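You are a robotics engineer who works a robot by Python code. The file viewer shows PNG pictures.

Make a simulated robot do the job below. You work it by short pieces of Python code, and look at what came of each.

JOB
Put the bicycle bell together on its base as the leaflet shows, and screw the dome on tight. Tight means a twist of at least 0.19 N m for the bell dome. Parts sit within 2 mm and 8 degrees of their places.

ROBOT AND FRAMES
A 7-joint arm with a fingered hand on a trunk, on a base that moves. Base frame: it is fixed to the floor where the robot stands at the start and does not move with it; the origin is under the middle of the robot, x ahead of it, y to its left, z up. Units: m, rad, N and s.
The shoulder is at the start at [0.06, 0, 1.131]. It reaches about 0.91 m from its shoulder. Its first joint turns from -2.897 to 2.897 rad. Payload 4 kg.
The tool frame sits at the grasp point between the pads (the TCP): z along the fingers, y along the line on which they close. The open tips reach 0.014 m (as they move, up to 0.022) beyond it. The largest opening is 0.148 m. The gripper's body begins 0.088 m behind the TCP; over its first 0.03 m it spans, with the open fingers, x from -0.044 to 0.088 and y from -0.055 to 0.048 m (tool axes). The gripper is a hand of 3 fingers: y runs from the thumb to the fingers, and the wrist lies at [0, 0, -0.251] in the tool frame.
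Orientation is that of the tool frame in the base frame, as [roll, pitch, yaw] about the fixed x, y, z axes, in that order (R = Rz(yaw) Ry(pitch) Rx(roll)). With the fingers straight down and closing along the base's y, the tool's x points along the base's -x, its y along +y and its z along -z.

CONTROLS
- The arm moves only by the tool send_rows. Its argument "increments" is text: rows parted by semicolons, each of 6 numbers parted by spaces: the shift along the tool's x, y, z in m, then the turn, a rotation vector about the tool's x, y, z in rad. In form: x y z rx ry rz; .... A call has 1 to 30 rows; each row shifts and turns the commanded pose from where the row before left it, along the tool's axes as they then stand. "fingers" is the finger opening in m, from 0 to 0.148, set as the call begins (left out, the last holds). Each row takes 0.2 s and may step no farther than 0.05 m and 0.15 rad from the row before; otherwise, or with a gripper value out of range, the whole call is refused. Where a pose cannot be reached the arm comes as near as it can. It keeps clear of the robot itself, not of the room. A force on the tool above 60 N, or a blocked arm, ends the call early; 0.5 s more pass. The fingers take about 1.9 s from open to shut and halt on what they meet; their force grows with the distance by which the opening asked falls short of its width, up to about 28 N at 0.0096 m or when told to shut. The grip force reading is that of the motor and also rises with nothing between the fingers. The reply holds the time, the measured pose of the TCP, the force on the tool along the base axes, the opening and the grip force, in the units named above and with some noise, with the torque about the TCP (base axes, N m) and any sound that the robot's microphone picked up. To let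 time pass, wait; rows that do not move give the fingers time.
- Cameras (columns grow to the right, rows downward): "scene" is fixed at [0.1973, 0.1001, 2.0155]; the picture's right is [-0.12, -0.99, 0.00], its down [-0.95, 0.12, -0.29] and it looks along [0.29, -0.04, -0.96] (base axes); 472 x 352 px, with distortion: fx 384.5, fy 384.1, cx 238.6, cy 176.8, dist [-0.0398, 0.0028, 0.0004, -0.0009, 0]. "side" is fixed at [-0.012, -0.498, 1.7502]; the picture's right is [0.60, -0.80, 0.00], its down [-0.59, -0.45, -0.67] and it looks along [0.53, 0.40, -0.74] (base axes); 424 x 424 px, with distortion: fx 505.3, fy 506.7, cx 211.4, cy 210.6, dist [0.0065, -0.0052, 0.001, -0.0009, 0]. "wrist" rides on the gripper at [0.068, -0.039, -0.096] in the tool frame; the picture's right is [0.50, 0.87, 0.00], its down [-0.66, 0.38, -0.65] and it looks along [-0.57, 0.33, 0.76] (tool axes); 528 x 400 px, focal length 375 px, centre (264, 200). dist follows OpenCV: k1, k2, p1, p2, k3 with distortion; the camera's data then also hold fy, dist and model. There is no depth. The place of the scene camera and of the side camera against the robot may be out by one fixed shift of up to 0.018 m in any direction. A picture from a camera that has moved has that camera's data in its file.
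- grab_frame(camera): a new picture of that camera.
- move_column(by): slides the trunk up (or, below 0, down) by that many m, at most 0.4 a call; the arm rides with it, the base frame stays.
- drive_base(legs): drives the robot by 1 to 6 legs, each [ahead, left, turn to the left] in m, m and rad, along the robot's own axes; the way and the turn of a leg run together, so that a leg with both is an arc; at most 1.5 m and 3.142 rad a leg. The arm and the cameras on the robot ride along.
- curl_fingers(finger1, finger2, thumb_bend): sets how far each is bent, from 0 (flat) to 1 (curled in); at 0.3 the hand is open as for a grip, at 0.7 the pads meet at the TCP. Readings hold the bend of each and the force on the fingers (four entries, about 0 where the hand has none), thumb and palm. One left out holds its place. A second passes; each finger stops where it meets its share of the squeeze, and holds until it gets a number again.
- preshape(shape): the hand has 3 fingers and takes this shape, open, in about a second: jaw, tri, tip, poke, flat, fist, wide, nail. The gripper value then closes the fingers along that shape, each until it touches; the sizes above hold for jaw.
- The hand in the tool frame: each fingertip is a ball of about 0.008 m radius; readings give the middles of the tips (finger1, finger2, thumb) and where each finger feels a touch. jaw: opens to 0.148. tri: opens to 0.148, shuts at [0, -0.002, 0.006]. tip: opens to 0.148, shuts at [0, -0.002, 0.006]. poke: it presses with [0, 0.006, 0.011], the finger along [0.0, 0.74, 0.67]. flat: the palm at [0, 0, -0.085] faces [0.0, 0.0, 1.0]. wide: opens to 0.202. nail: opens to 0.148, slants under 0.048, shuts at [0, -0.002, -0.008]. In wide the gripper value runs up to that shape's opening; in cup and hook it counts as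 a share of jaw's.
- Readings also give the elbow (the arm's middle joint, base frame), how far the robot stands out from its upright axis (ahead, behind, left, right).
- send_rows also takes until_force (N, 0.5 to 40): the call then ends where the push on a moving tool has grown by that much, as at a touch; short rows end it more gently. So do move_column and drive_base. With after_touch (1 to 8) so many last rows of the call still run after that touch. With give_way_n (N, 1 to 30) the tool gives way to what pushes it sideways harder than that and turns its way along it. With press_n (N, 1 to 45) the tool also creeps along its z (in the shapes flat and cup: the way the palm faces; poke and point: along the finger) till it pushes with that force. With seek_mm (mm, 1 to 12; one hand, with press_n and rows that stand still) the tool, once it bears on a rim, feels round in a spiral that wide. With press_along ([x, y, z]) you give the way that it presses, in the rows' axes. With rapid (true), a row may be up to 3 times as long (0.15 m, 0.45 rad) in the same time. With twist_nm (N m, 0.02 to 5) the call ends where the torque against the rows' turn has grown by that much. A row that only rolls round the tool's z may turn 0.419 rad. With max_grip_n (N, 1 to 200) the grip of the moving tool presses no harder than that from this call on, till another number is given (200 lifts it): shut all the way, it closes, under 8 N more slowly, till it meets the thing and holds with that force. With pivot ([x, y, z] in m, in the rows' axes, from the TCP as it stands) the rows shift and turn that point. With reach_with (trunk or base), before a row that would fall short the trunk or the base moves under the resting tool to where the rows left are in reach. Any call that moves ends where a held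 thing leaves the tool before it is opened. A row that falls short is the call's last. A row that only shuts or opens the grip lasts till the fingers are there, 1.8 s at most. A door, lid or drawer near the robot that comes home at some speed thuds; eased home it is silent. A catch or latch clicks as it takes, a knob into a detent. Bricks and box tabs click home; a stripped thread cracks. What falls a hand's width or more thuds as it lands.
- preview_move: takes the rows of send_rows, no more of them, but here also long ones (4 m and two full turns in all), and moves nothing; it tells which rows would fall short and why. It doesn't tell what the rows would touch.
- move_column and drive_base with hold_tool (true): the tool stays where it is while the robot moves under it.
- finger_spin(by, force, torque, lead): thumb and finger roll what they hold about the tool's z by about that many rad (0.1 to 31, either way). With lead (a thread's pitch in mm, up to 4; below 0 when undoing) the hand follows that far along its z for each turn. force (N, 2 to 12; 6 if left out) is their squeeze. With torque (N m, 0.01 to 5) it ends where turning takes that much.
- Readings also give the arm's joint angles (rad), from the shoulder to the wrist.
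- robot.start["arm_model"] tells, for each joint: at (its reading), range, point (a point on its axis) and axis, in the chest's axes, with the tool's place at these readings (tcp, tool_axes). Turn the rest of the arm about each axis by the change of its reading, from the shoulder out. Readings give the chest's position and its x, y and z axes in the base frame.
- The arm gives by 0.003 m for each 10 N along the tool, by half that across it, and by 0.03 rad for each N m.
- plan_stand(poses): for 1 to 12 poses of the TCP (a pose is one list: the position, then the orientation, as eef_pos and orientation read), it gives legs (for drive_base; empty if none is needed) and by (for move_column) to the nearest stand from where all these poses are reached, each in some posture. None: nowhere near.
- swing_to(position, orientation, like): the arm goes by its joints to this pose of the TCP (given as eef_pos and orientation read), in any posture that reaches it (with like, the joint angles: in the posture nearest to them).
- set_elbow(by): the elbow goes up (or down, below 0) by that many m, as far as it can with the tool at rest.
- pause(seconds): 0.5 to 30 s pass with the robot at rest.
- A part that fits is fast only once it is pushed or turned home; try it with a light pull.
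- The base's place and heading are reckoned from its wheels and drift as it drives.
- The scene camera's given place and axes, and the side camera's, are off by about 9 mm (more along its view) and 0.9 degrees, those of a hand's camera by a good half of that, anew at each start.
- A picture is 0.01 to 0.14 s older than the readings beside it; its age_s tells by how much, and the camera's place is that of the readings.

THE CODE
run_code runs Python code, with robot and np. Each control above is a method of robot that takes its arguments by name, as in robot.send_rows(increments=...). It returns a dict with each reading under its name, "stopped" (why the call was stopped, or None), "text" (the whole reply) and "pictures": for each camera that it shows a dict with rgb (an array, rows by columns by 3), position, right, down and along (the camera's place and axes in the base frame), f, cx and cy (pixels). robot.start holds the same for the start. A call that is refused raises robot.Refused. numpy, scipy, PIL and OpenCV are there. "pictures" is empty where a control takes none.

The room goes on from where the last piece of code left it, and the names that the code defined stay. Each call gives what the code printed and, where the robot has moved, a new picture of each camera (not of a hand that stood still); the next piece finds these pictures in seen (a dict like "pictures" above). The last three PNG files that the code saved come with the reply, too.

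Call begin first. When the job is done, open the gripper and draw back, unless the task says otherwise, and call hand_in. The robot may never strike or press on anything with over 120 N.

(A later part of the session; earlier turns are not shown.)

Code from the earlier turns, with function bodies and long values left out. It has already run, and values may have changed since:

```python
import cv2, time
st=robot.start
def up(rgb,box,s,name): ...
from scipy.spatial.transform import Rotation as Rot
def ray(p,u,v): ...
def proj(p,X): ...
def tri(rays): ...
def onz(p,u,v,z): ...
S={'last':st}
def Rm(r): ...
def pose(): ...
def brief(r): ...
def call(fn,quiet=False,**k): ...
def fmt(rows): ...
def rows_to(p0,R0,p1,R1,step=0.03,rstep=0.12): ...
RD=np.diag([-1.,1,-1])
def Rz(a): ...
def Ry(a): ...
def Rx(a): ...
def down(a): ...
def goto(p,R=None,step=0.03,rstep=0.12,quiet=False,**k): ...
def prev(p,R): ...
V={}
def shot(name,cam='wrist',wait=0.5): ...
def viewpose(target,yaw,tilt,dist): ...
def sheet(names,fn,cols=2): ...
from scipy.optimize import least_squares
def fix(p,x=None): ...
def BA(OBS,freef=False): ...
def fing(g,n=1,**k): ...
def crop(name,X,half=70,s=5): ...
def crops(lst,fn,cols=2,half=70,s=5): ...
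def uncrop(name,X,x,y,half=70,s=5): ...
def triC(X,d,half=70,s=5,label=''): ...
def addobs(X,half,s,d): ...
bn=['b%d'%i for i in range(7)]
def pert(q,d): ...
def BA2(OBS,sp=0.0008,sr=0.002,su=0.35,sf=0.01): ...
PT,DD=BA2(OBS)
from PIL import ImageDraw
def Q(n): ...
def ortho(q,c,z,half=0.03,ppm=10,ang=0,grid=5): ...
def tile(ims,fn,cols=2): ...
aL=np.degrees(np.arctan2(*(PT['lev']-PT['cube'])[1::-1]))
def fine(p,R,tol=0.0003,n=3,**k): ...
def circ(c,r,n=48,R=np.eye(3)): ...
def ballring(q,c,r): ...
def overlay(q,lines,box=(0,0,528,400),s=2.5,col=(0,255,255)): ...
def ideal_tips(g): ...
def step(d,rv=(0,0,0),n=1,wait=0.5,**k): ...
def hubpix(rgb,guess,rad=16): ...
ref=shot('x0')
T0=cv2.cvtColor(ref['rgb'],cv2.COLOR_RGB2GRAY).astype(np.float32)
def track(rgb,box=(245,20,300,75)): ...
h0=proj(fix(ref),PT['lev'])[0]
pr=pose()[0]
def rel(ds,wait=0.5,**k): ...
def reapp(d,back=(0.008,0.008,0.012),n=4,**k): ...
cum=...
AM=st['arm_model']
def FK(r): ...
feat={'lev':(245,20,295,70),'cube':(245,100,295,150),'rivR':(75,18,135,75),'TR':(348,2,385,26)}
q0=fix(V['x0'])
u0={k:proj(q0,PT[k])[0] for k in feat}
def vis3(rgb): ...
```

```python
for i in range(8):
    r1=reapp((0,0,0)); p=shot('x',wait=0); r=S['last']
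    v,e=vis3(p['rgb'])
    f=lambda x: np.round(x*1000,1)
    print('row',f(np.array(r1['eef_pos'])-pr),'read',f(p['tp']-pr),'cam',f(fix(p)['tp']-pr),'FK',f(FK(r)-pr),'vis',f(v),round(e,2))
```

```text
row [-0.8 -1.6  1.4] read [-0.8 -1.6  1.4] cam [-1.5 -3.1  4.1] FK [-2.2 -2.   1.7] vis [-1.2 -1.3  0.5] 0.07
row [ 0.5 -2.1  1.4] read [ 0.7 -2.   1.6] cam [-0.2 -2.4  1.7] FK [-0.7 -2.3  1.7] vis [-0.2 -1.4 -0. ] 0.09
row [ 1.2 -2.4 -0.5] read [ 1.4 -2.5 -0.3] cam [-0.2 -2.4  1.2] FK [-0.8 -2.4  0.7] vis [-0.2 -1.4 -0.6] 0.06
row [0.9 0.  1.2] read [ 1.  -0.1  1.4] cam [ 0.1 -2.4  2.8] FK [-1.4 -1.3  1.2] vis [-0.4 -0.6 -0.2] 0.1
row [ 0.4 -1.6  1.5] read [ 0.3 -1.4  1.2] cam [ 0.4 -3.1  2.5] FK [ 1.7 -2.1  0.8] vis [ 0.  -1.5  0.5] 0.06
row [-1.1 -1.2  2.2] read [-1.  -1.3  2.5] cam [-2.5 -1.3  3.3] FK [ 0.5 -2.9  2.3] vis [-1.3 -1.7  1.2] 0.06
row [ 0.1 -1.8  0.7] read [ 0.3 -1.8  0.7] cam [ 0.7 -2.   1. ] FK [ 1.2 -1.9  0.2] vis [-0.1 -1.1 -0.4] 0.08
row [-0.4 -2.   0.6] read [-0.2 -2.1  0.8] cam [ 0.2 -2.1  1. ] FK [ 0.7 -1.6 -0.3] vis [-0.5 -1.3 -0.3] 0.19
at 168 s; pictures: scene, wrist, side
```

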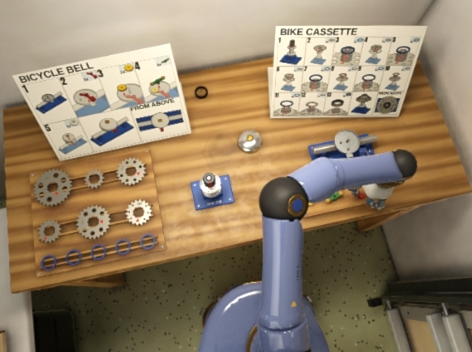

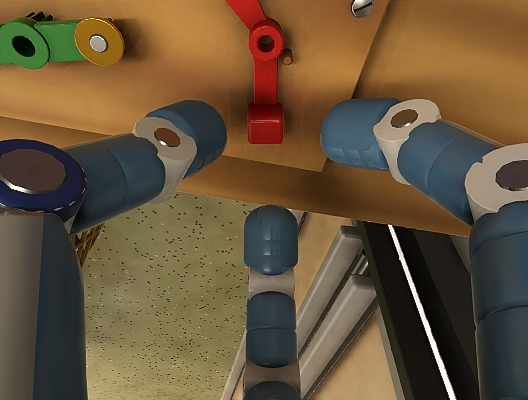

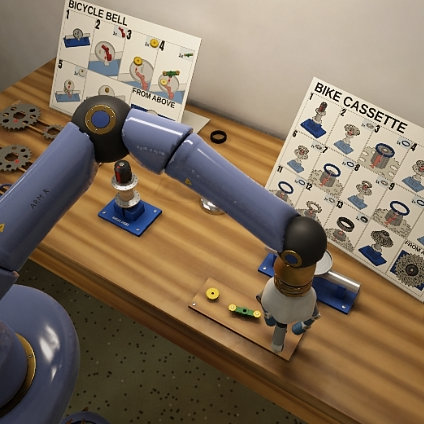

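```python
from scipy.spatial import ConvexHull
import importlib
try:
    from skimage import measure; HAVE_SK=True
except Exception as e: HAVE_SK=False
def cyl(c,r,z0,z1,n=32,ch=0):
    if ch: return np.vstack([circ([c[0],c[1],z0],r,n+1)[:-1],circ([c[0],c[1],z1-ch],r,n+1)[:-1],circ([c[0],c[1],z1],r-ch,n+1)[:-1]])
    return np.vstack([circ([c[0],c[1],z0],r,n+1)[:-1],circ([c[0],c[1],z1],r,n+1)[:-1]])
def box(x0,x1,y0,y1,z0,z1,rr=0):
    if not rr: return np.array([[x,y,z] for x in(x0,x1) for y in(y0,y1) for z in(z0,z1)])
    B=box(x0+rr,x1-rr,y0+rr,y1-rr,z0+rr,z1-rr); D=np.array([[a,b,c] for a in(-1,0,1) for b in(-1,0,1) for c in(-1,0,1) if (a,b,c)!=(0,0,0)],float); D/=np.linalg.norm(D,axis=1)[:,None]
    return (B[:,None]+rr*D[None]).reshape(-1,3)
def prism(xy,z0,z1): return np.array([[x,y,z] for x,y in xy for z in(z0,z1)])
def lever_model(m):
    hr,hh,aw,at,c0,c1,cw,ch,sa,sr,sw,s0=m
    S_=prism([(0,-s0),(0,s0),(sr*np.cos(sw),sr*np.sin(sw)),(sr,0),(sr*np.cos(sw),-sr*np.sin(sw))],0,at)@Rot.from_euler('z',sa).as_matrix().T
    return [x/1000 for x in [cyl((0,0),hr,0,hh,ch=0.4),box(-c0,0,-aw,aw,0,at),box(-c1,-c0,-cw,cw,0,ch,1.2),S_]]
mL=np.array([6,10,4.25,3.5,25,37,7,15,np.radians(33.5),22.7,0.22,2.5])
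def sdist(q,prims,pts):
    out=[]
    for Vx in prims:
        uv=proj(q,Vx); h=cv2.convexHull(uv.astype(np.float32),returnPoints=False)[:,0]; P_=uv[h]
        e=np.roll(P_,-1,0)-P_; l=np.linalg.norm(e,axis=1); ok=l>1e-3; nrm=np.stack([e[:,1],-e[:,0]],1)[ok]/l[ok,None]; P_=P_[ok]
        if ((P_.mean(0)-P_)*nrm).sum(1).mean()>0: nrm=-nrm
        out.append((pts@nrm.T-(P_*nrm).sum(1)).max(1))
    return np.min(out,0)
def hulls(q,prims):
    out=[]
    for Vx in prims:
        h=cv2.convexHull(proj(q,Vx).astype(np.float32),returnPoints=False)[:,0]; out.append(Vx[np.r_[h,h[0]]])
    return out
def score_red(rgb):
    a=rgb.astype(np.float32); return (a[...,0]-1.0*a[...,1])/(a[...,0]+a[...,1]+25)-0.5*np.maximum(a[...,1]-a[...,2],0)/(a[...,0]+a[...,1]+25)
def fingermask(rgb):
    a=cv2.GaussianBlur(rgb,(0,0),0.7).astype(int); m=((a[...,2]>a[...,0]+3)&(a[...,1]>=a[...,0])).astype(np.uint8)
    return cv2.dilate(cv2.morphologyEx(m,cv2.MORPH_OPEN,np.ones((3,3))),np.ones((7,7)))
def contour(sc,thr,bad=None,minarea=150,sub=3):
    big=cv2.resize(sc,None,fx=4,fy=4,interpolation=cv2.INTER_LINEAR)
    cs,_=cv2.findContours((big>thr).astype(np.uint8),cv2.RETR_EXTERNAL,cv2.CHAIN_APPROX_NONE)
    cs=[c[::sub,0] for c in cs if cv2.contourArea(c)>minarea*16]
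    pts=(np.vstack(cs)+0.5)/4-0.5
    ok=(pts[:,0]>2)&(pts[:,1]>2)&(pts[:,0]<525)&(pts[:,1]<397)
    if bad is not None: ok&=bad[np.clip(np.round(pts[:,1]).astype(int),0,399),np.clip(np.round(pts[:,0]).astype(int),0,527)]==0
    return pts[ok]
def red_pts(rgb): return contour(score_red(rgb),0.33,fingermask(rgb))
def place(prims,t,R): return [x@R.T+t for x in prims]
vs=['l1','l2','l3','l4']; CP={v:red_pts(V[v]['rgb']) for v in vs}
t0=PT['lev']-[0,0,0.010]
for v in vs:
    CP[v]=CP[v][np.abs(sdist(Q(v),place(lever_model(mL),t0,Rz(aL)),CP[v]))<4]
def res(z):
    pr_=place(lever_model(z[4:16]),z[:3]/1000,Rz(z[3]))
    return np.concatenate([sdist(Q(v),pr_,CP[v]+z[17+2*i:19+2*i])-z[16] for i,v in enumerate(vs)]+[z[17:]*5,[z[16]*5]])
s=least_squares(res,np.r_[t0*1000,aL,mL,0,np.zeros(8)],loss='soft_l1',f_scale=0.4,diff_step=None)
print(s.x,np.sqrt((s.fun**2).mean())); mL=s.x[4:16]; tL=s.x[:3]/1000; aL2=s.x[3]
LM=lever_model(mL)
ims=[]
for v in vs:
    q=Q(v); im=overlay(q,hulls(q,place(LM,tL,Rz(aL2))),(194,130,334,270),4); d=ImageDraw.Draw(im)
    for x in (CP[v]+.5-(194,130))*4: d.point(tuple(x),fill=(255,255,0))
    ims.append(im)
tile(ims,'a.png')
```

```text
[ 469.8076 -313.6667  869.4512   17.3635    5.8229    8.649     4.2377    2.3822   25.2757   36.6515    6.598    14.2138    0.5784   23.3252    0.2294
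    2.6788    0.1114    0.0419   -0.1865    0.0249    0.2203   -0.0149    0.2226    0.1919    0.0784] 0.40468518675101217
at 168 s; pictures: a.png
```

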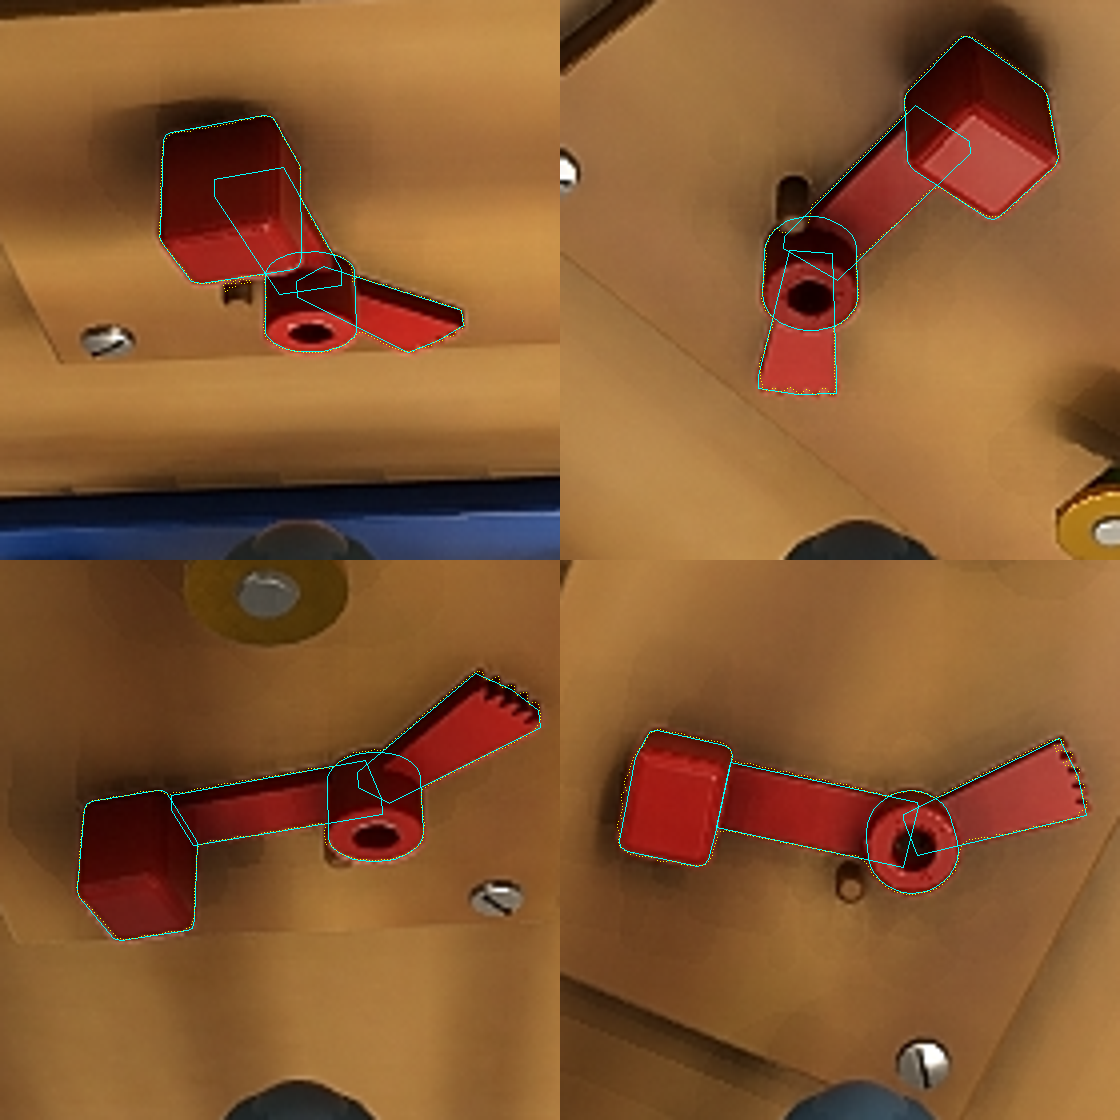

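```python
def fitpose(q,prims,pts,t,R,dof=4,gate=(12,5,2.5),tiltsd=None,zprior=None):
    t=np.array(t,float)
    for g in gate:
        P_=pts[np.abs(sdist(q,place(prims,t,R),pts))<g]
        def mk(z): return t+z[:3]/1000, Rot.from_rotvec(np.radians([z[4],z[5],z[3]] if dof==6 else [0,0,z[3]])).as_matrix()@R
        def res(z):
            tt,RR=mk(z); e=[sdist(q,place(prims,tt,RR),P_),z*0.01]
            if zprior is not None: e.append([(tt[2]-zprior[0])/zprior[1]])
            return np.concatenate(e)
        s=least_squares(res,np.zeros(dof),loss='soft_l1',f_scale=0.4,diff_step=None,jac='3-point')
        t,R=mk(s.x)
    return t,R,float(np.sqrt((s.fun**2).mean())),len(P_)
def yawof(R): return np.degrees(np.arctan2(R[1,0],R[0,0]))
def look_lever(name,guess=None,dof=4):
    shot(name); q=fix(V[name]); t,R=guess if guess else (tL,Rz(aL2))
    t,R,e,n=fitpose(q,LM,red_pts(q['rgb']),t,R,dof)
    return q,t,R,e,n
def lever_err(name):
    q,t,R,e,n=look_lever(name)
    g=t+R@[-0.029,0,0.0155]; d=g-q['tp']
    print('lever',t,round(yawof(R),2),'rms',round(e,2),n,'to go',np.round(d*1000,1),'tool yaw',round(yawof(q['tR']@RD.T)+210,2))
    return d,q,t,R
d,q,t,R=lever_err('lg1')
step(d*[1,1,0]+[0,0,d[2]+0.012],n=4)
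d,q,t,R=lever_err('lg2')
step(d*[1,1,0]+[0,0,d[2]+0.003],n=4,until_force=3)
d,q,t,R=lever_err('lg3'); brief(S['last'])
overlay(q,hulls(q,place(LM,t,R)),(130,20,400,290),4).save('a.png')
```

```text
lever [ 0.4712 -0.3133  0.8696] 17.42 rms 0.66 430 to go [  2.3   2.8 -28.7] tool yaw 377.37
lever [ 0.4703 -0.3136  0.8709] 17.29 rms 0.64 523 to go [ -0.2   0.7 -12.2] tool yaw 377.35
lever [ 0.4697 -0.3141  0.8708] 17.33 rms 0.72 573 to go [ 0.9 -0.4 -3.4] tool yaw 377.38
t 173.4 pos [ 0.442  -0.3213  0.8875] ori [ 3.135  0.003 -0.224] F [0.1, -0.7, -0.6] T [-0.02, 0.01, 0.05] gap 0.0362 grip 0.0 stop None
at 173 s; pictures: scene, wrist, side, a.png
```

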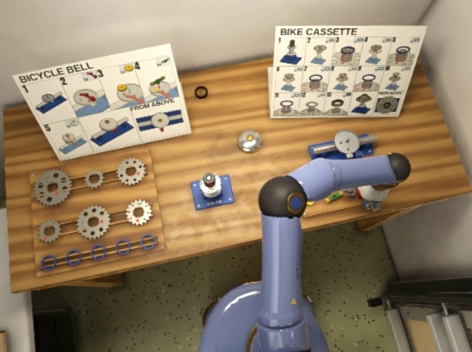

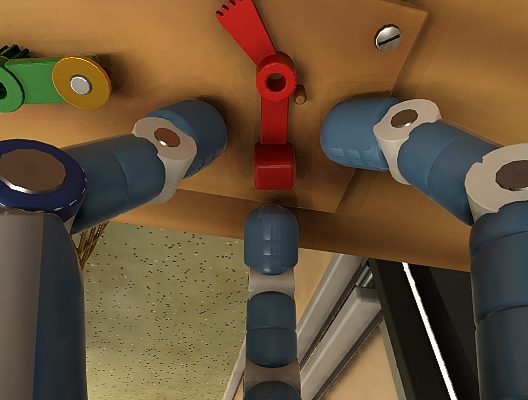

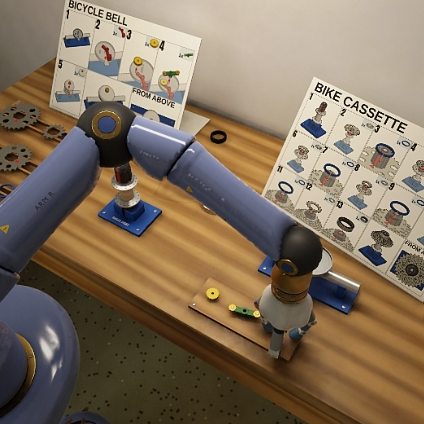

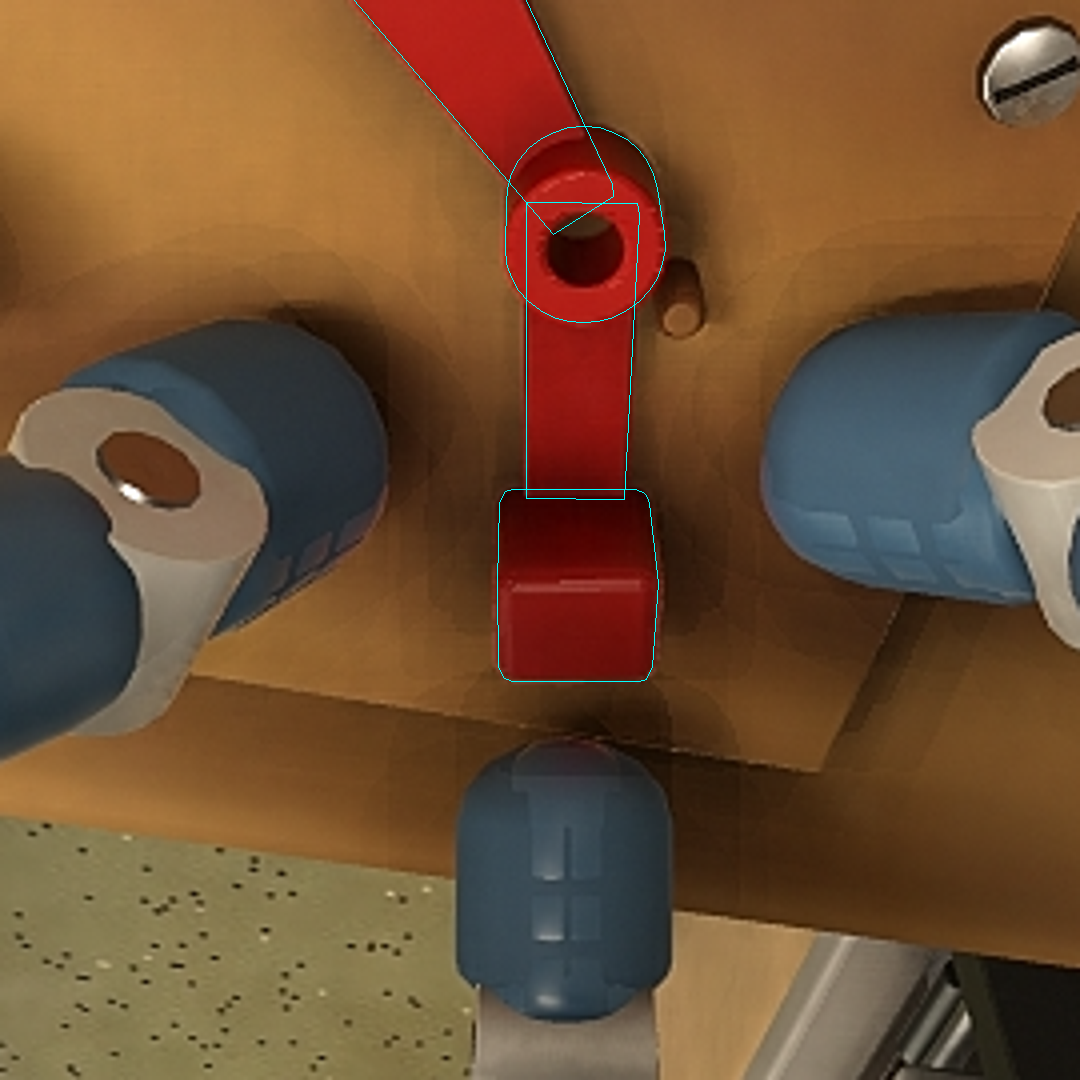

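```python
step(d*[1,1,0],n=1)
r=step([0,0,-0.008],n=8,until_force=2.0); brief(r); print(S['last']['mean force'],S['last']['finger forces'])
d,q,t,R=lever_err('lg4')
```

```text
t 176.2 pos [ 0.4448 -0.3225  0.8827] ori [ 3.135  0.003 -0.224] F [0.0, -0.6, 1.4] T [0.01, 0.01, -0.01] gap 0.0366 grip 0.1 stop stopped in row 6: the force on the tool changed by as much as was asked; the commanded pose now lies on the row's line, as far along as the tool got
[-0.15, -0.15, 1.14] [0.4, 0.2, 0.0, 0.0, 0.2, 0.0]
lever [ 0.4704 -0.3118  0.871 ] 17.2 rms 0.76 635 to go [-0.5  0.3  2.5] tool yaw 377.39
at 177 s; pictures: scene, wrist, side
```

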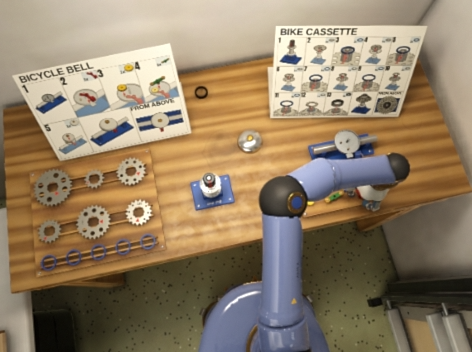

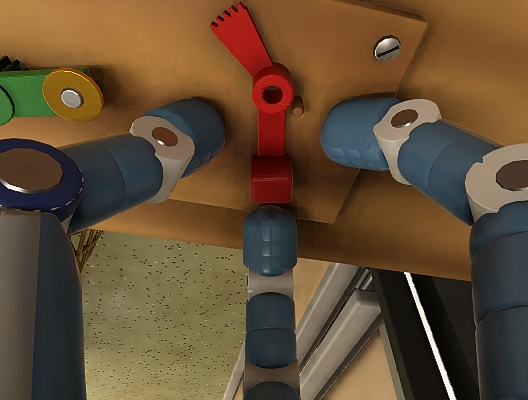

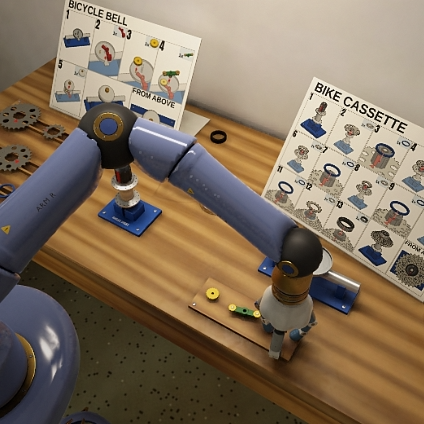

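```python
step([0,0,0.0016],n=1)
d,q,t,R=lever_err('lg5')
fing(0.024,2)
r=fing(0.0,6,max_grip_n=7); print(r['text'])
d,q,t,R=lever_err('lg6')
overlay(q,hulls(q,place(LM,t,R)),(130,0,400,270),4).save('a.png')
```

```text
lever [ 0.4704 -0.3139  0.8713] 17.2 rms 0.76 630 to go [-0.7  0.3  1.1] tool yaw 377.35
time: 182.1
eef_pos: [0.4451, -0.3215, 0.8843]
orientation: [3.135, 0.0, -0.221]
ft_force: [-0.4, 0.2, 0.3]
mean force: [-0.08, 0.21, 0.1]
ft_torque: [0.01, 0.03, -0.01]
finger_gap: 0.0112
finger_force: 6.8
shape: tip
bend: [0.67, 0.67, 0.68]
finger forces: [5.6, 6.1, 0.0, 0.0, 6.4, 0.0]
fingertips: [[0.012, 0.0067, 0.0059], [-0.0115, 0.008, 0.0058], [0.0004, -0.0116, 0.0052]]
touch: [[0.0069, 0.0053, 0.0054], [-0.0083, 0.0051, 0.0065], [0.0001, -0.0068, 0.0059]]
joint angles: [-0.021, 1.145, -1.136, 1.653, 1.134, 1.138, 0.354]
elbow: [0.373, -0.0272, 1.2584]
joints allow a turn about the tool's z of: [2.618, -4.887]
trunk travel left (down, up): [-0.566, 0.024]
robot x, y, heading: [0.0, 0.0044, -0.001]
stands out: [0.548, 0.285, 0.326, 0.371]
chest position: [0.0003, -0.0008, 1.1299]
chest axes: [[1.0, 0.0, -0.0001], [0.0, 1.0, 0.0], [0.0001, 0.0, 1.0]]
lever [ 0.472  -0.3145  0.8734] 17.61 rms 0.72 439 to go [ 1.  -0.6  3.2] tool yaw 377.36
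at 183 s; pictures: scene, wrist, side, a.png
```

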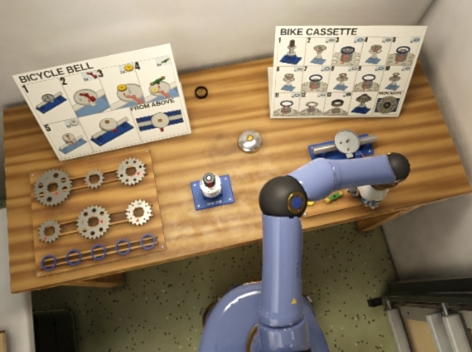

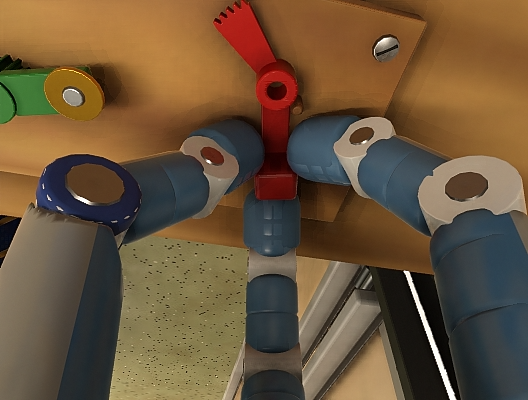

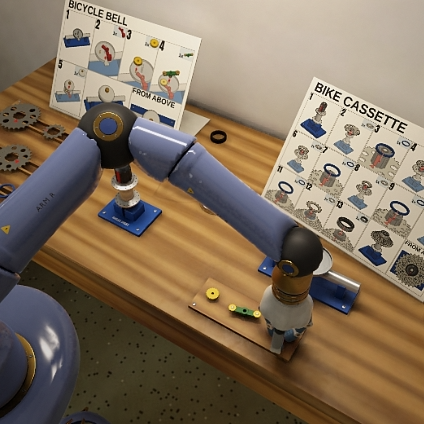

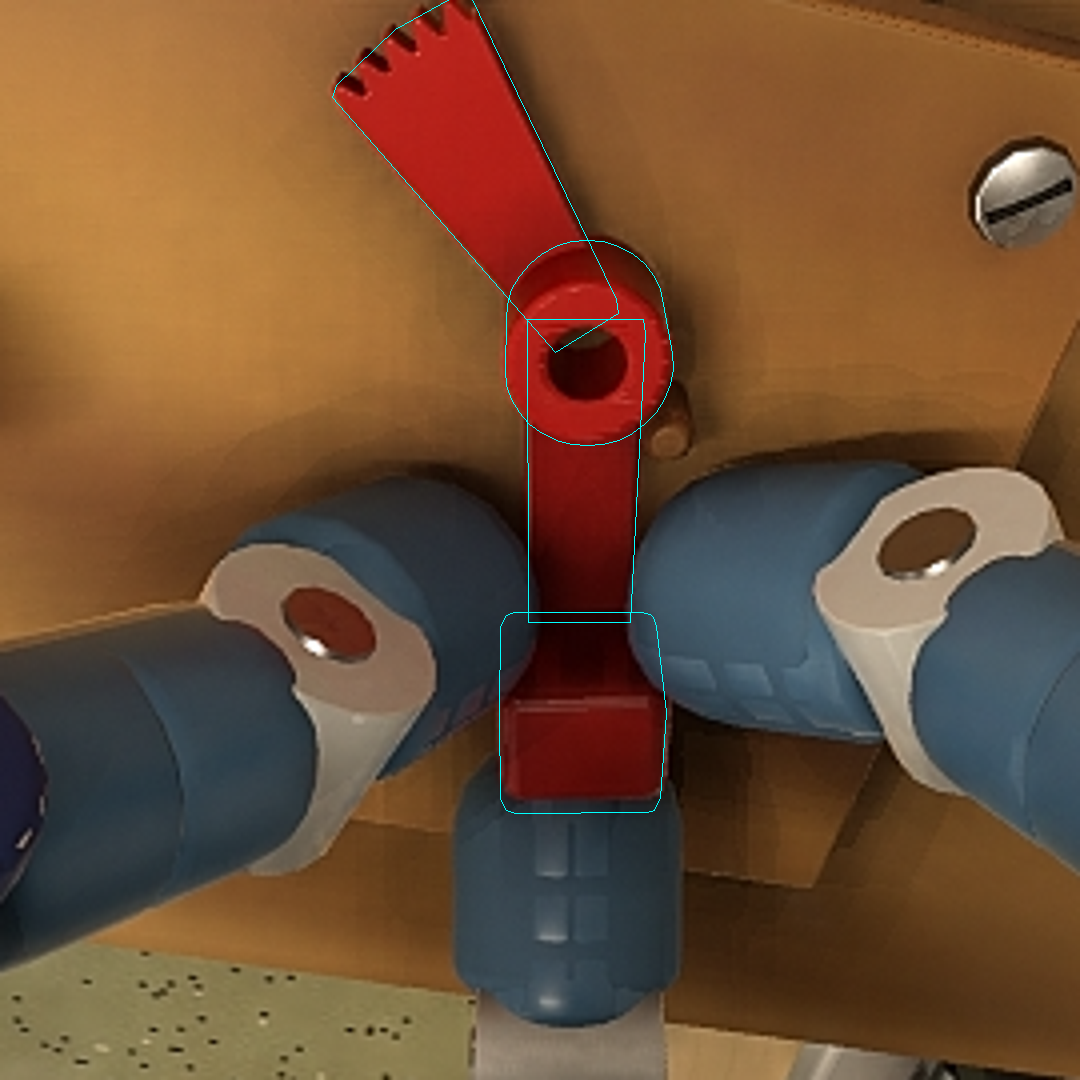

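```python
r=step([0,0,0.016],n=4); brief(r); print(S['last']['mean force'],S['last']['finger forces'])
r=step([0,0,0.03],n=3); brief(r)
def intool(q,t,R): return q['tR'].T@(t-q['tp']), q['tR'].T@R
def fromtool(q,t,R): return q['tp']+q['tR']@t, q['tR']@R
HL=intool(q,t,R)
shot('lh0'); q=fix(V['lh0'])
for dof in(4,6):
    t,R,e,n=fitpose(q,LM,red_pts(q['rgb']),*fromtool(q,*HL),dof)
    print(dof,intool(q,t,R)[0],Rot.from_matrix(R).as_euler('xyz',degrees=True),e,n)
overlay(q,hulls(q,place(LM,t,R)),(130,0,400,270),4).save('a.png')
```

```text
t 183.8 pos [ 0.4445 -0.322   0.901 ] ori [ 3.135  0.    -0.221] F [-0.5, 0.8, -0.5] T [0.0, 0.01, 0.0] gap 0.0112 grip 7.4 stop None
[-0.25, -0.02, -0.38] [5.8, 6.5, 0.1, 0.1, 5.4, 0.0]
t 185.3 pos [ 0.4446 -0.3208  0.9299] ori [ 3.136  0.003 -0.221] F [-1.1, 0.7, 0.1] T [-0.01, 0.02, 0.02] gap 0.0113 grip 7.3 stop None
4 [ 0.0261 -0.014   0.0137] [ 0.0476  0.1065 17.2112] 0.614119137114196 438
6 [ 0.026  -0.014   0.0137] [ 0.2093  1.0144 17.1608] 0.6056798585584436 438
at 186 s; pictures: scene, wrist, side, a.png
```

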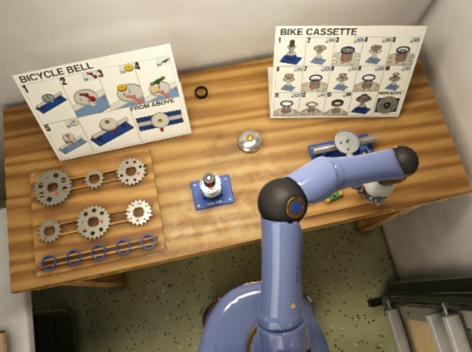

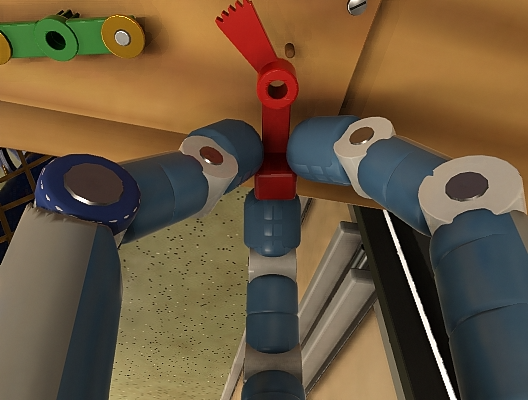

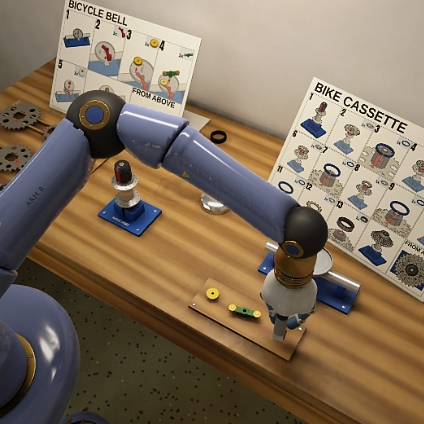

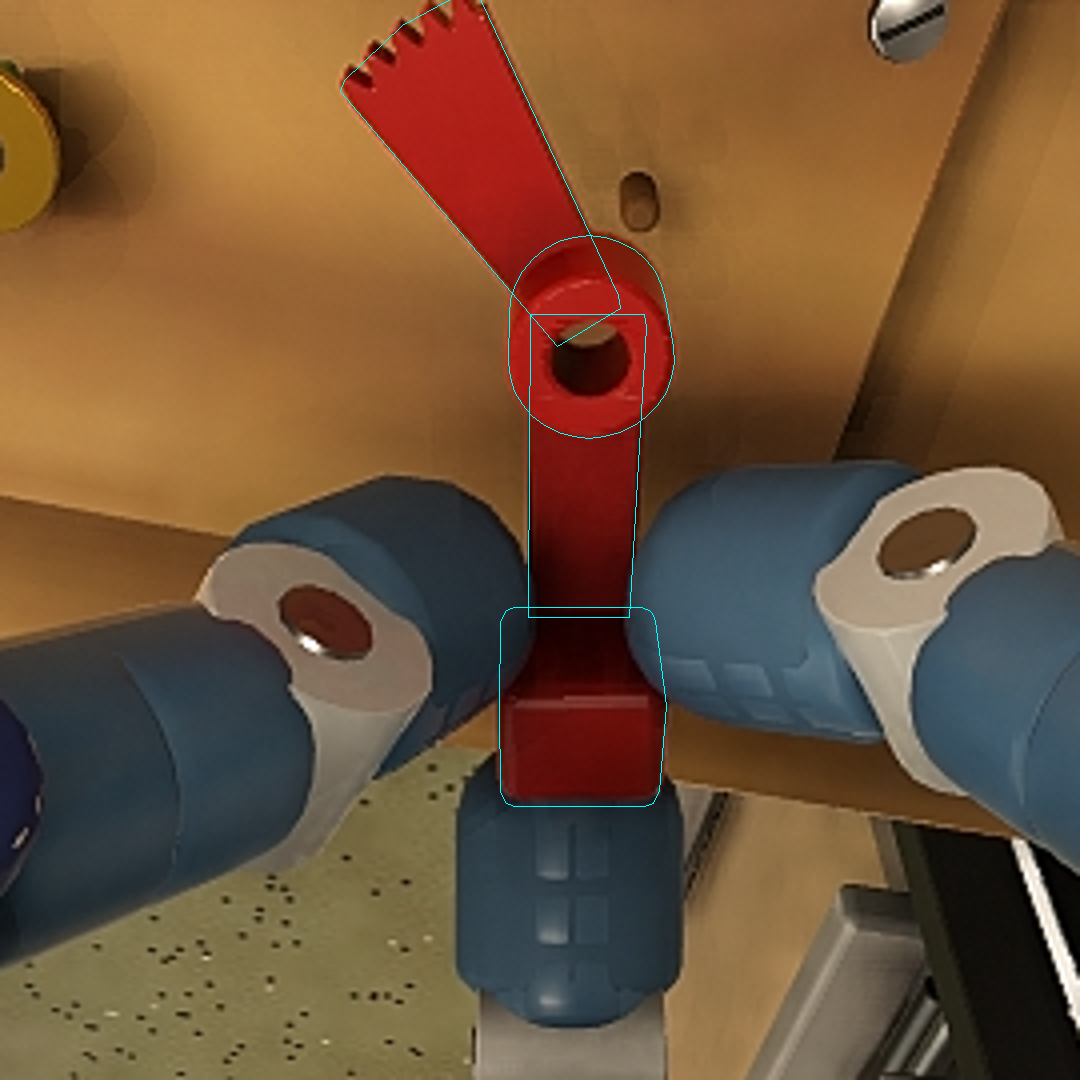

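```python
HL=(np.array([0.026,-0.014,0.0145]),intool(q,t,Rz(17.2))[1])
aB=5.3
RLb=Rz(aB+0.2)@HL[1].T
RLb=down(yawof(RLb@RD.T)); print(yawof(RLb@RD.T))
tgt=PT['pinLT']+[0,0,0.025]-RLb@HL[0]; print(tgt)
goto(pose()[0]*[1,1,0]+[0,0,0.995]); goto([tgt[0],tgt[1],0.995],RLb,step=0.02); goto(tgt,RLb,step=0.01)
shot('li0'); q=fix(V['li0']); print(S['last']['joint angles'],S['last']['finger forces'])
C0=PT['postB'].copy(); C0[2]=0.931
def bl(X): return Rz(aB).T@(np.array(X)-C0)
pinL=bl((PT['pinLT']+PT['pinLB'])/2); pinG=bl((PT['pinGT']+PT['pinGB'])/2); print(pinL,pinG,bl(PT['tabL']),bl(PT['tabR']))
PINS=[cyl(pinL,0.0024,0,0.0102,ch=0.001),cyl(pinG,0.0024,0,0.0102,ch=0.001)]
POST=[cyl((0,0),0.003,0,0.0277,ch=0.001)]
def baselines(q,t,R=None):
    R=Rz(aB) if R is None else R
    L=hulls(q,place(PINS+POST,t,R))
    L+=[circ(t+[0,0,0.0045],0.038,96),circ(t+[0,0,0.0045],0.036,96),circ(t,0.036,96)]
    return L
overlay(q,baselines(q,C0)).save('a.png')
```

```text
155.6742760552444
[ 0.5451 -0.2953  0.9808]
t 187.3 pos [ 0.4428 -0.3218  0.9964] ori [ 3.133 -0.002 -0.223] F [0.1, 0.4, 0.3] T [0.03, 0.03, 0.0] gap 0.0118 grip 6.5 stop None
t 189.0 pos [ 0.5462 -0.2935  0.9951] ori [-3.139  0.    -0.423] F [0.2, -1.4, -0.1] T [0.03, -0.04, 0.0] gap 0.0118 grip 6.9 stop None
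t 189.8 pos [ 0.5456 -0.2968  0.9809] ori [-3.137  0.    -0.423] F [0.4, -0.6, -0.1] T [0.01, 0.01, 0.01] gap 0.0118 grip 6.8 stop None
[-0.031, 1.129, -1.23, 1.248, 1.042, 1.422, 0.895] [6.1, 6.6, 0.0, 0.0, 5.4, 0.1]
[-0.024   0.004   0.0052] [0.     0.0196 0.0051] [-0.0487  0.0127 -0.0002] [-0.0487 -0.0046  0.    ]
at 190 s; pictures: scene, wrist, side, a.png
```

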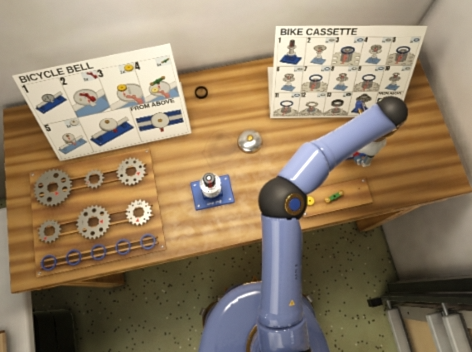

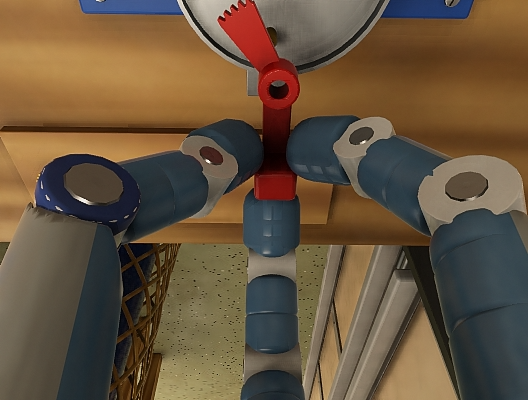

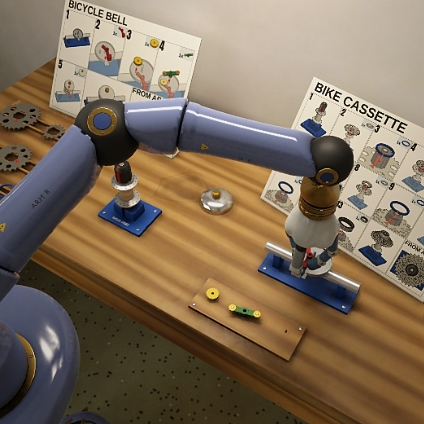

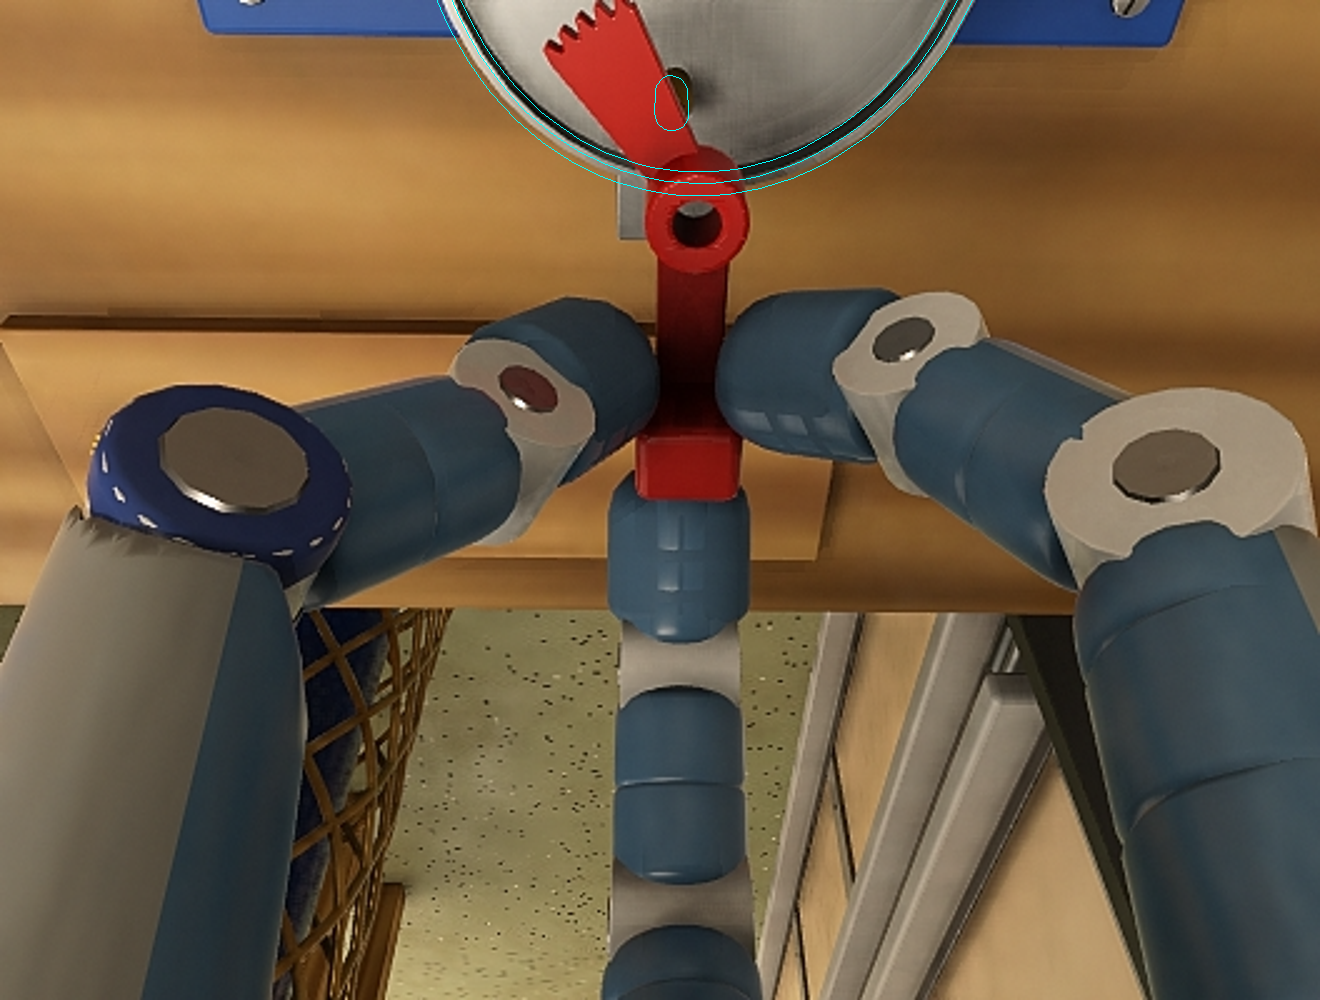

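```python
from scipy.ndimage import map_coordinates, gaussian_filter1d
RIM=np.array([38.,36.,4.5])
def rim_pts(t,k,ang,rim):
    r=[rim[0],rim[1],rim[1]][k]/1000; z=[rim[2],rim[2],0][k]/1000
    return t+np.stack([r*np.cos(ang),r*np.sin(ang),z+0*ang],1)
def occl(rgb):
    a=rgb.astype(float)
    red=(score_red(rgb)>0.36); yel=(a[...,0]>150)&(a[...,1]>0.72*a[...,0])&(a[...,2]<0.3*a[...,0]); grn=(a[...,1]>a[...,0]*1.25)&(a[...,1]>a[...,2]*1.2)&(a[...,1]>30)
    m=cv2.morphologyEx((red|yel|grn).astype(np.uint8),cv2.MORPH_OPEN,np.ones((3,3)))
    f=((a[...,2]>a[...,0]+8)&(a[...,1]>=a[...,0])&(a[...,2]<1.55*a[...,1])).astype(np.uint8); f=cv2.morphologyEx(f,cv2.MORPH_OPEN,np.ones((5,5)))
    return cv2.dilate(m|f,np.ones((9,9)))
def rim_edges(q,t,rim,w,bad):
    a=q['rgb'].astype(float); g=a.mean(2); out=[]
    ang=np.radians(np.arange(0,360,1.5)); c=q['position']
    for k in range(3):
        X=rim_pts(t,k,ang,rim); rad=np.stack([np.cos(ang),np.sin(ang),0*ang],1)
        vd=X-c; vd/=np.linalg.norm(vd,axis=1)[:,None]
        far=(vd*rad).sum(1)>(0.05 if k==0 else 0.2)
        far&=np.abs((np.degrees(ang)-aB-173.5+180)%360-180)>(17 if k==0 else 12)
        uv=proj(q,X); tg=proj(q,rim_pts(t,k,ang+0.01,rim))-uv; tg/=np.linalg.norm(tg,axis=1)[:,None]
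        n=np.stack([tg[:,1],-tg[:,0]],1); sg=np.sign(((proj(q,X+rad*.001)-uv)*n).sum(1)); n*=sg[:,None]
        ss=np.arange(-w-1,w+1.01,0.25)
        for i in np.where(far)[0]:
            pts=uv[i]+ss[:,None]*n[i]
            if pts[:,0].min()<1 or pts[:,1].min()<1 or pts[:,0].max()>526 or pts[:,1].max()>398: continue
            if bad[np.round(pts[:,1]).astype(int),np.round(pts[:,0]).astype(int)].any(): continue
            if k==0:
                pr_=np.stack([map_coordinates(a[...,j],[pts[:,1],pts[:,0]],order=1) for j in range(3)],1)
                sat=np.abs(pr_[:,0]*0.9-pr_[:,2]); gr=gaussian_filter1d(sat,2,order=1)*4
            else:
                pr_=map_coordinates(g,[pts[:,1],pts[:,0]],order=1); gr=gaussian_filter1d(pr_,2,order=1)*4*(1 if k==1 else -1)
            j=4+np.argmax(gr[4:-4])
            if gr[j]<12 or j in(4,len(gr)-5): continue
            dj=0.5*(gr[j-1]-gr[j+1])/(gr[j-1]-2*gr[j]+gr[j+1]); out.append([k,ang[i],*(uv[i]+(ss[j]+dj*0.25)*n[i]),*n[i]])
    return np.array(out)
def rim_res(q,t,rim,E):
    r=np.zeros(len(E))
    for k in range(3):
        m=E[:,0]==k
        if m.any(): r[m]=((proj(q,rim_pts(t,k,E[m,1],rim))-E[m,2:4])*E[m,4:6]).sum(1)
    return r
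t=C0.copy()
for it in range(2):
    Es={v:rim_edges(Q(v),t,RIM,3,occl(V[v]['rgb'])) for v in bn}
    s=least_squares(lambda z:np.concatenate([rim_res(Q(v),z[:3]/1000,z[3:],Es[v]) for v in bn]),np.r_[t*1000,RIM],loss='soft_l1',f_scale=.3)
    t=s.x[:3]/1000; RIM=s.x[3:]; print(s.x,C0,np.sqrt((s.fun**2).mean()),len(s.fun))
RIMOFF=t-C0
def fit_base(q,t0=None,bad=None,ws=(7,4,2.5)):
    t=(C0 if t0 is None else t0)+RIMOFF; bad=occl(q['rgb']) if bad is None else bad
    for w in ws:
        E=rim_edges(q,t,RIM,w,bad)
        s=least_squares(lambda z:np.r_[rim_res(q,z/1000,RIM,E),(z-(C0+RIMOFF)*1000)*0.3],t*1000,loss='soft_l1',f_scale=.3); t=s.x/1000
    return t-RIMOFF,float(np.sqrt((s.fun**2).mean())),E
for v in bn:
    tt,e,E=fit_base(Q(v)); print(v,np.round((tt-C0)*1000,2),e,len(E))
def baselines(q,t,R=None):
    L=hulls(q,place(PINS+POST,t,Rz(aB))); a=np.linspace(0,2*np.pi,97)
    return L+[rim_pts(t+RIMOFF,k,a,RIM) for k in range(3)]
q=fix(V['li0']); tt,e,E=fit_base(q); print(np.round((tt-C0)*1000,2),e,len(E))
overlay(q,baselines(q,tt),(160,0,410,130),5).save('a.png')
```

```text
[ 598.7677 -295.1701  931.1823   37.9744   36.3735    4.7805] [ 0.5988 -0.2951  0.931 ] 0.2581757380714047 2287
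[ 598.767  -295.1701  931.1848   37.9746   36.3732    4.7789] [ 0.5988 -0.2951  0.931 ] 0.25365250725558147 2293
b0 [ 0.25  0.09 -0.18] 0.12087419912565073 348
b1 [-0.16 -0.24  0.21] 0.3237444037506277 348
b2 [-0.3  -0.13  0.47] 0.1678164737849752 355
b3 [-0.1   0.03  0.19] 0.12252174994553613 298
b4 [-0.14  0.01 -0.09] 0.24104402366065344 347
b5 [0.15 0.29 0.41] 0.24756117061573674 300
b6 [-0.21  0.03 -0.37] 0.12390901417966546 299
[ 1.24 -0.27  0.18] 0.2058747545882848 201
at 190 s; pictures: a.png
```

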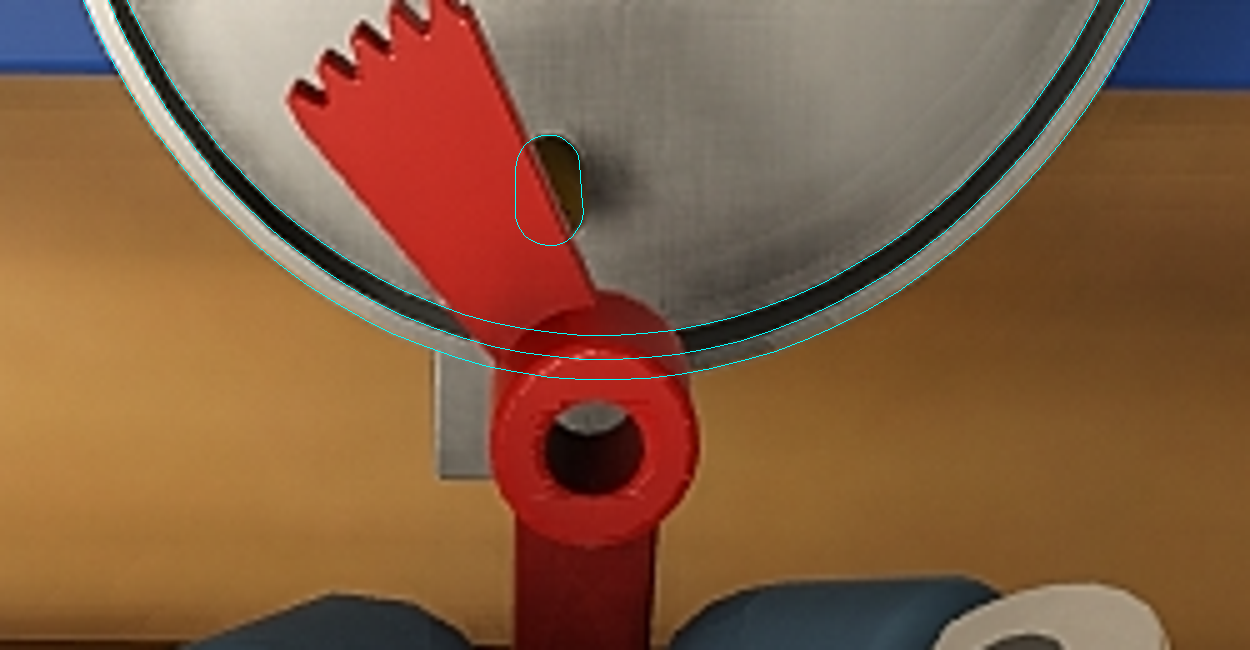

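```python
def hub_state(name,zt=0.015):
    shot(name); q=fix(V[name]); tb,e,E=fit_base(q)
    t0,R0=fromtool(q,*HL)
    t,R,e2,n=fitpose(q,LM,red_pts(q['rgb']),t0,R0,4,gate=(5,2.5))
    # slide along the ray through the hub's top to the known depth
    top=t+R@[0,0,mL[1]/1000]; dv=top-q['position']; zz=(q['tR'].T@(t-q['tp']))[2]
    t2=t+dv*(zt-zz)/(q['tR'].T@dv)[2]
    pin=tb+Rz(aB)@[pinL[0],pinL[1],0]
    err=t2-pin
    print(name,'hub-pinbase mm',np.round(err*1000,2),'raw',np.round((t-pin)*1000,2),'yaw',round(yawof(R)-aB,1),'ztool',round(zz*1000,1),'rms',round(e,2),round(e2,2),'F',S['last'].get('mean force'))
    return err,q,tb,t,R
err,q,tb,t,R=hub_state('li1')
step(-err+[0,0,0.020],n=4)
err,q,tb,t,R=hub_state('li2')
step(-err+[0,0,0.0135],n=3)
err,q,tb,t,R=hub_state('li3')
overlay(q,baselines(q,tb)+[(h,(255,255,0)) for h in hulls(q,place(LM,t,R))],(160,0,410,200),5).save('a.png')
```

```text
li1 hub-pinbase mm [-1.48 -2.97 36.61] raw [-1.1  -2.89 37.44] yaw -1.1 ztool 14.2 rms 0.21 0.58 F [-0.14, -0.16, -0.06]
li2 hub-pinbase mm [-0.99  0.7  19.06] raw [-0.37  0.83 20.38] yaw -1.3 ztool 13.7 rms 0.16 0.7 F [0.14, 0.43, 0.04]
li3 hub-pinbase mm [ 0.07 -0.16 12.81] raw [ 0.6  -0.05 13.96] yaw -0.2 ztool 13.9 rms 0.2 0.64 F [-0.37, 0.03, -0.06]
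at 195 s; pictures: scene, wrist, side, a.png
```

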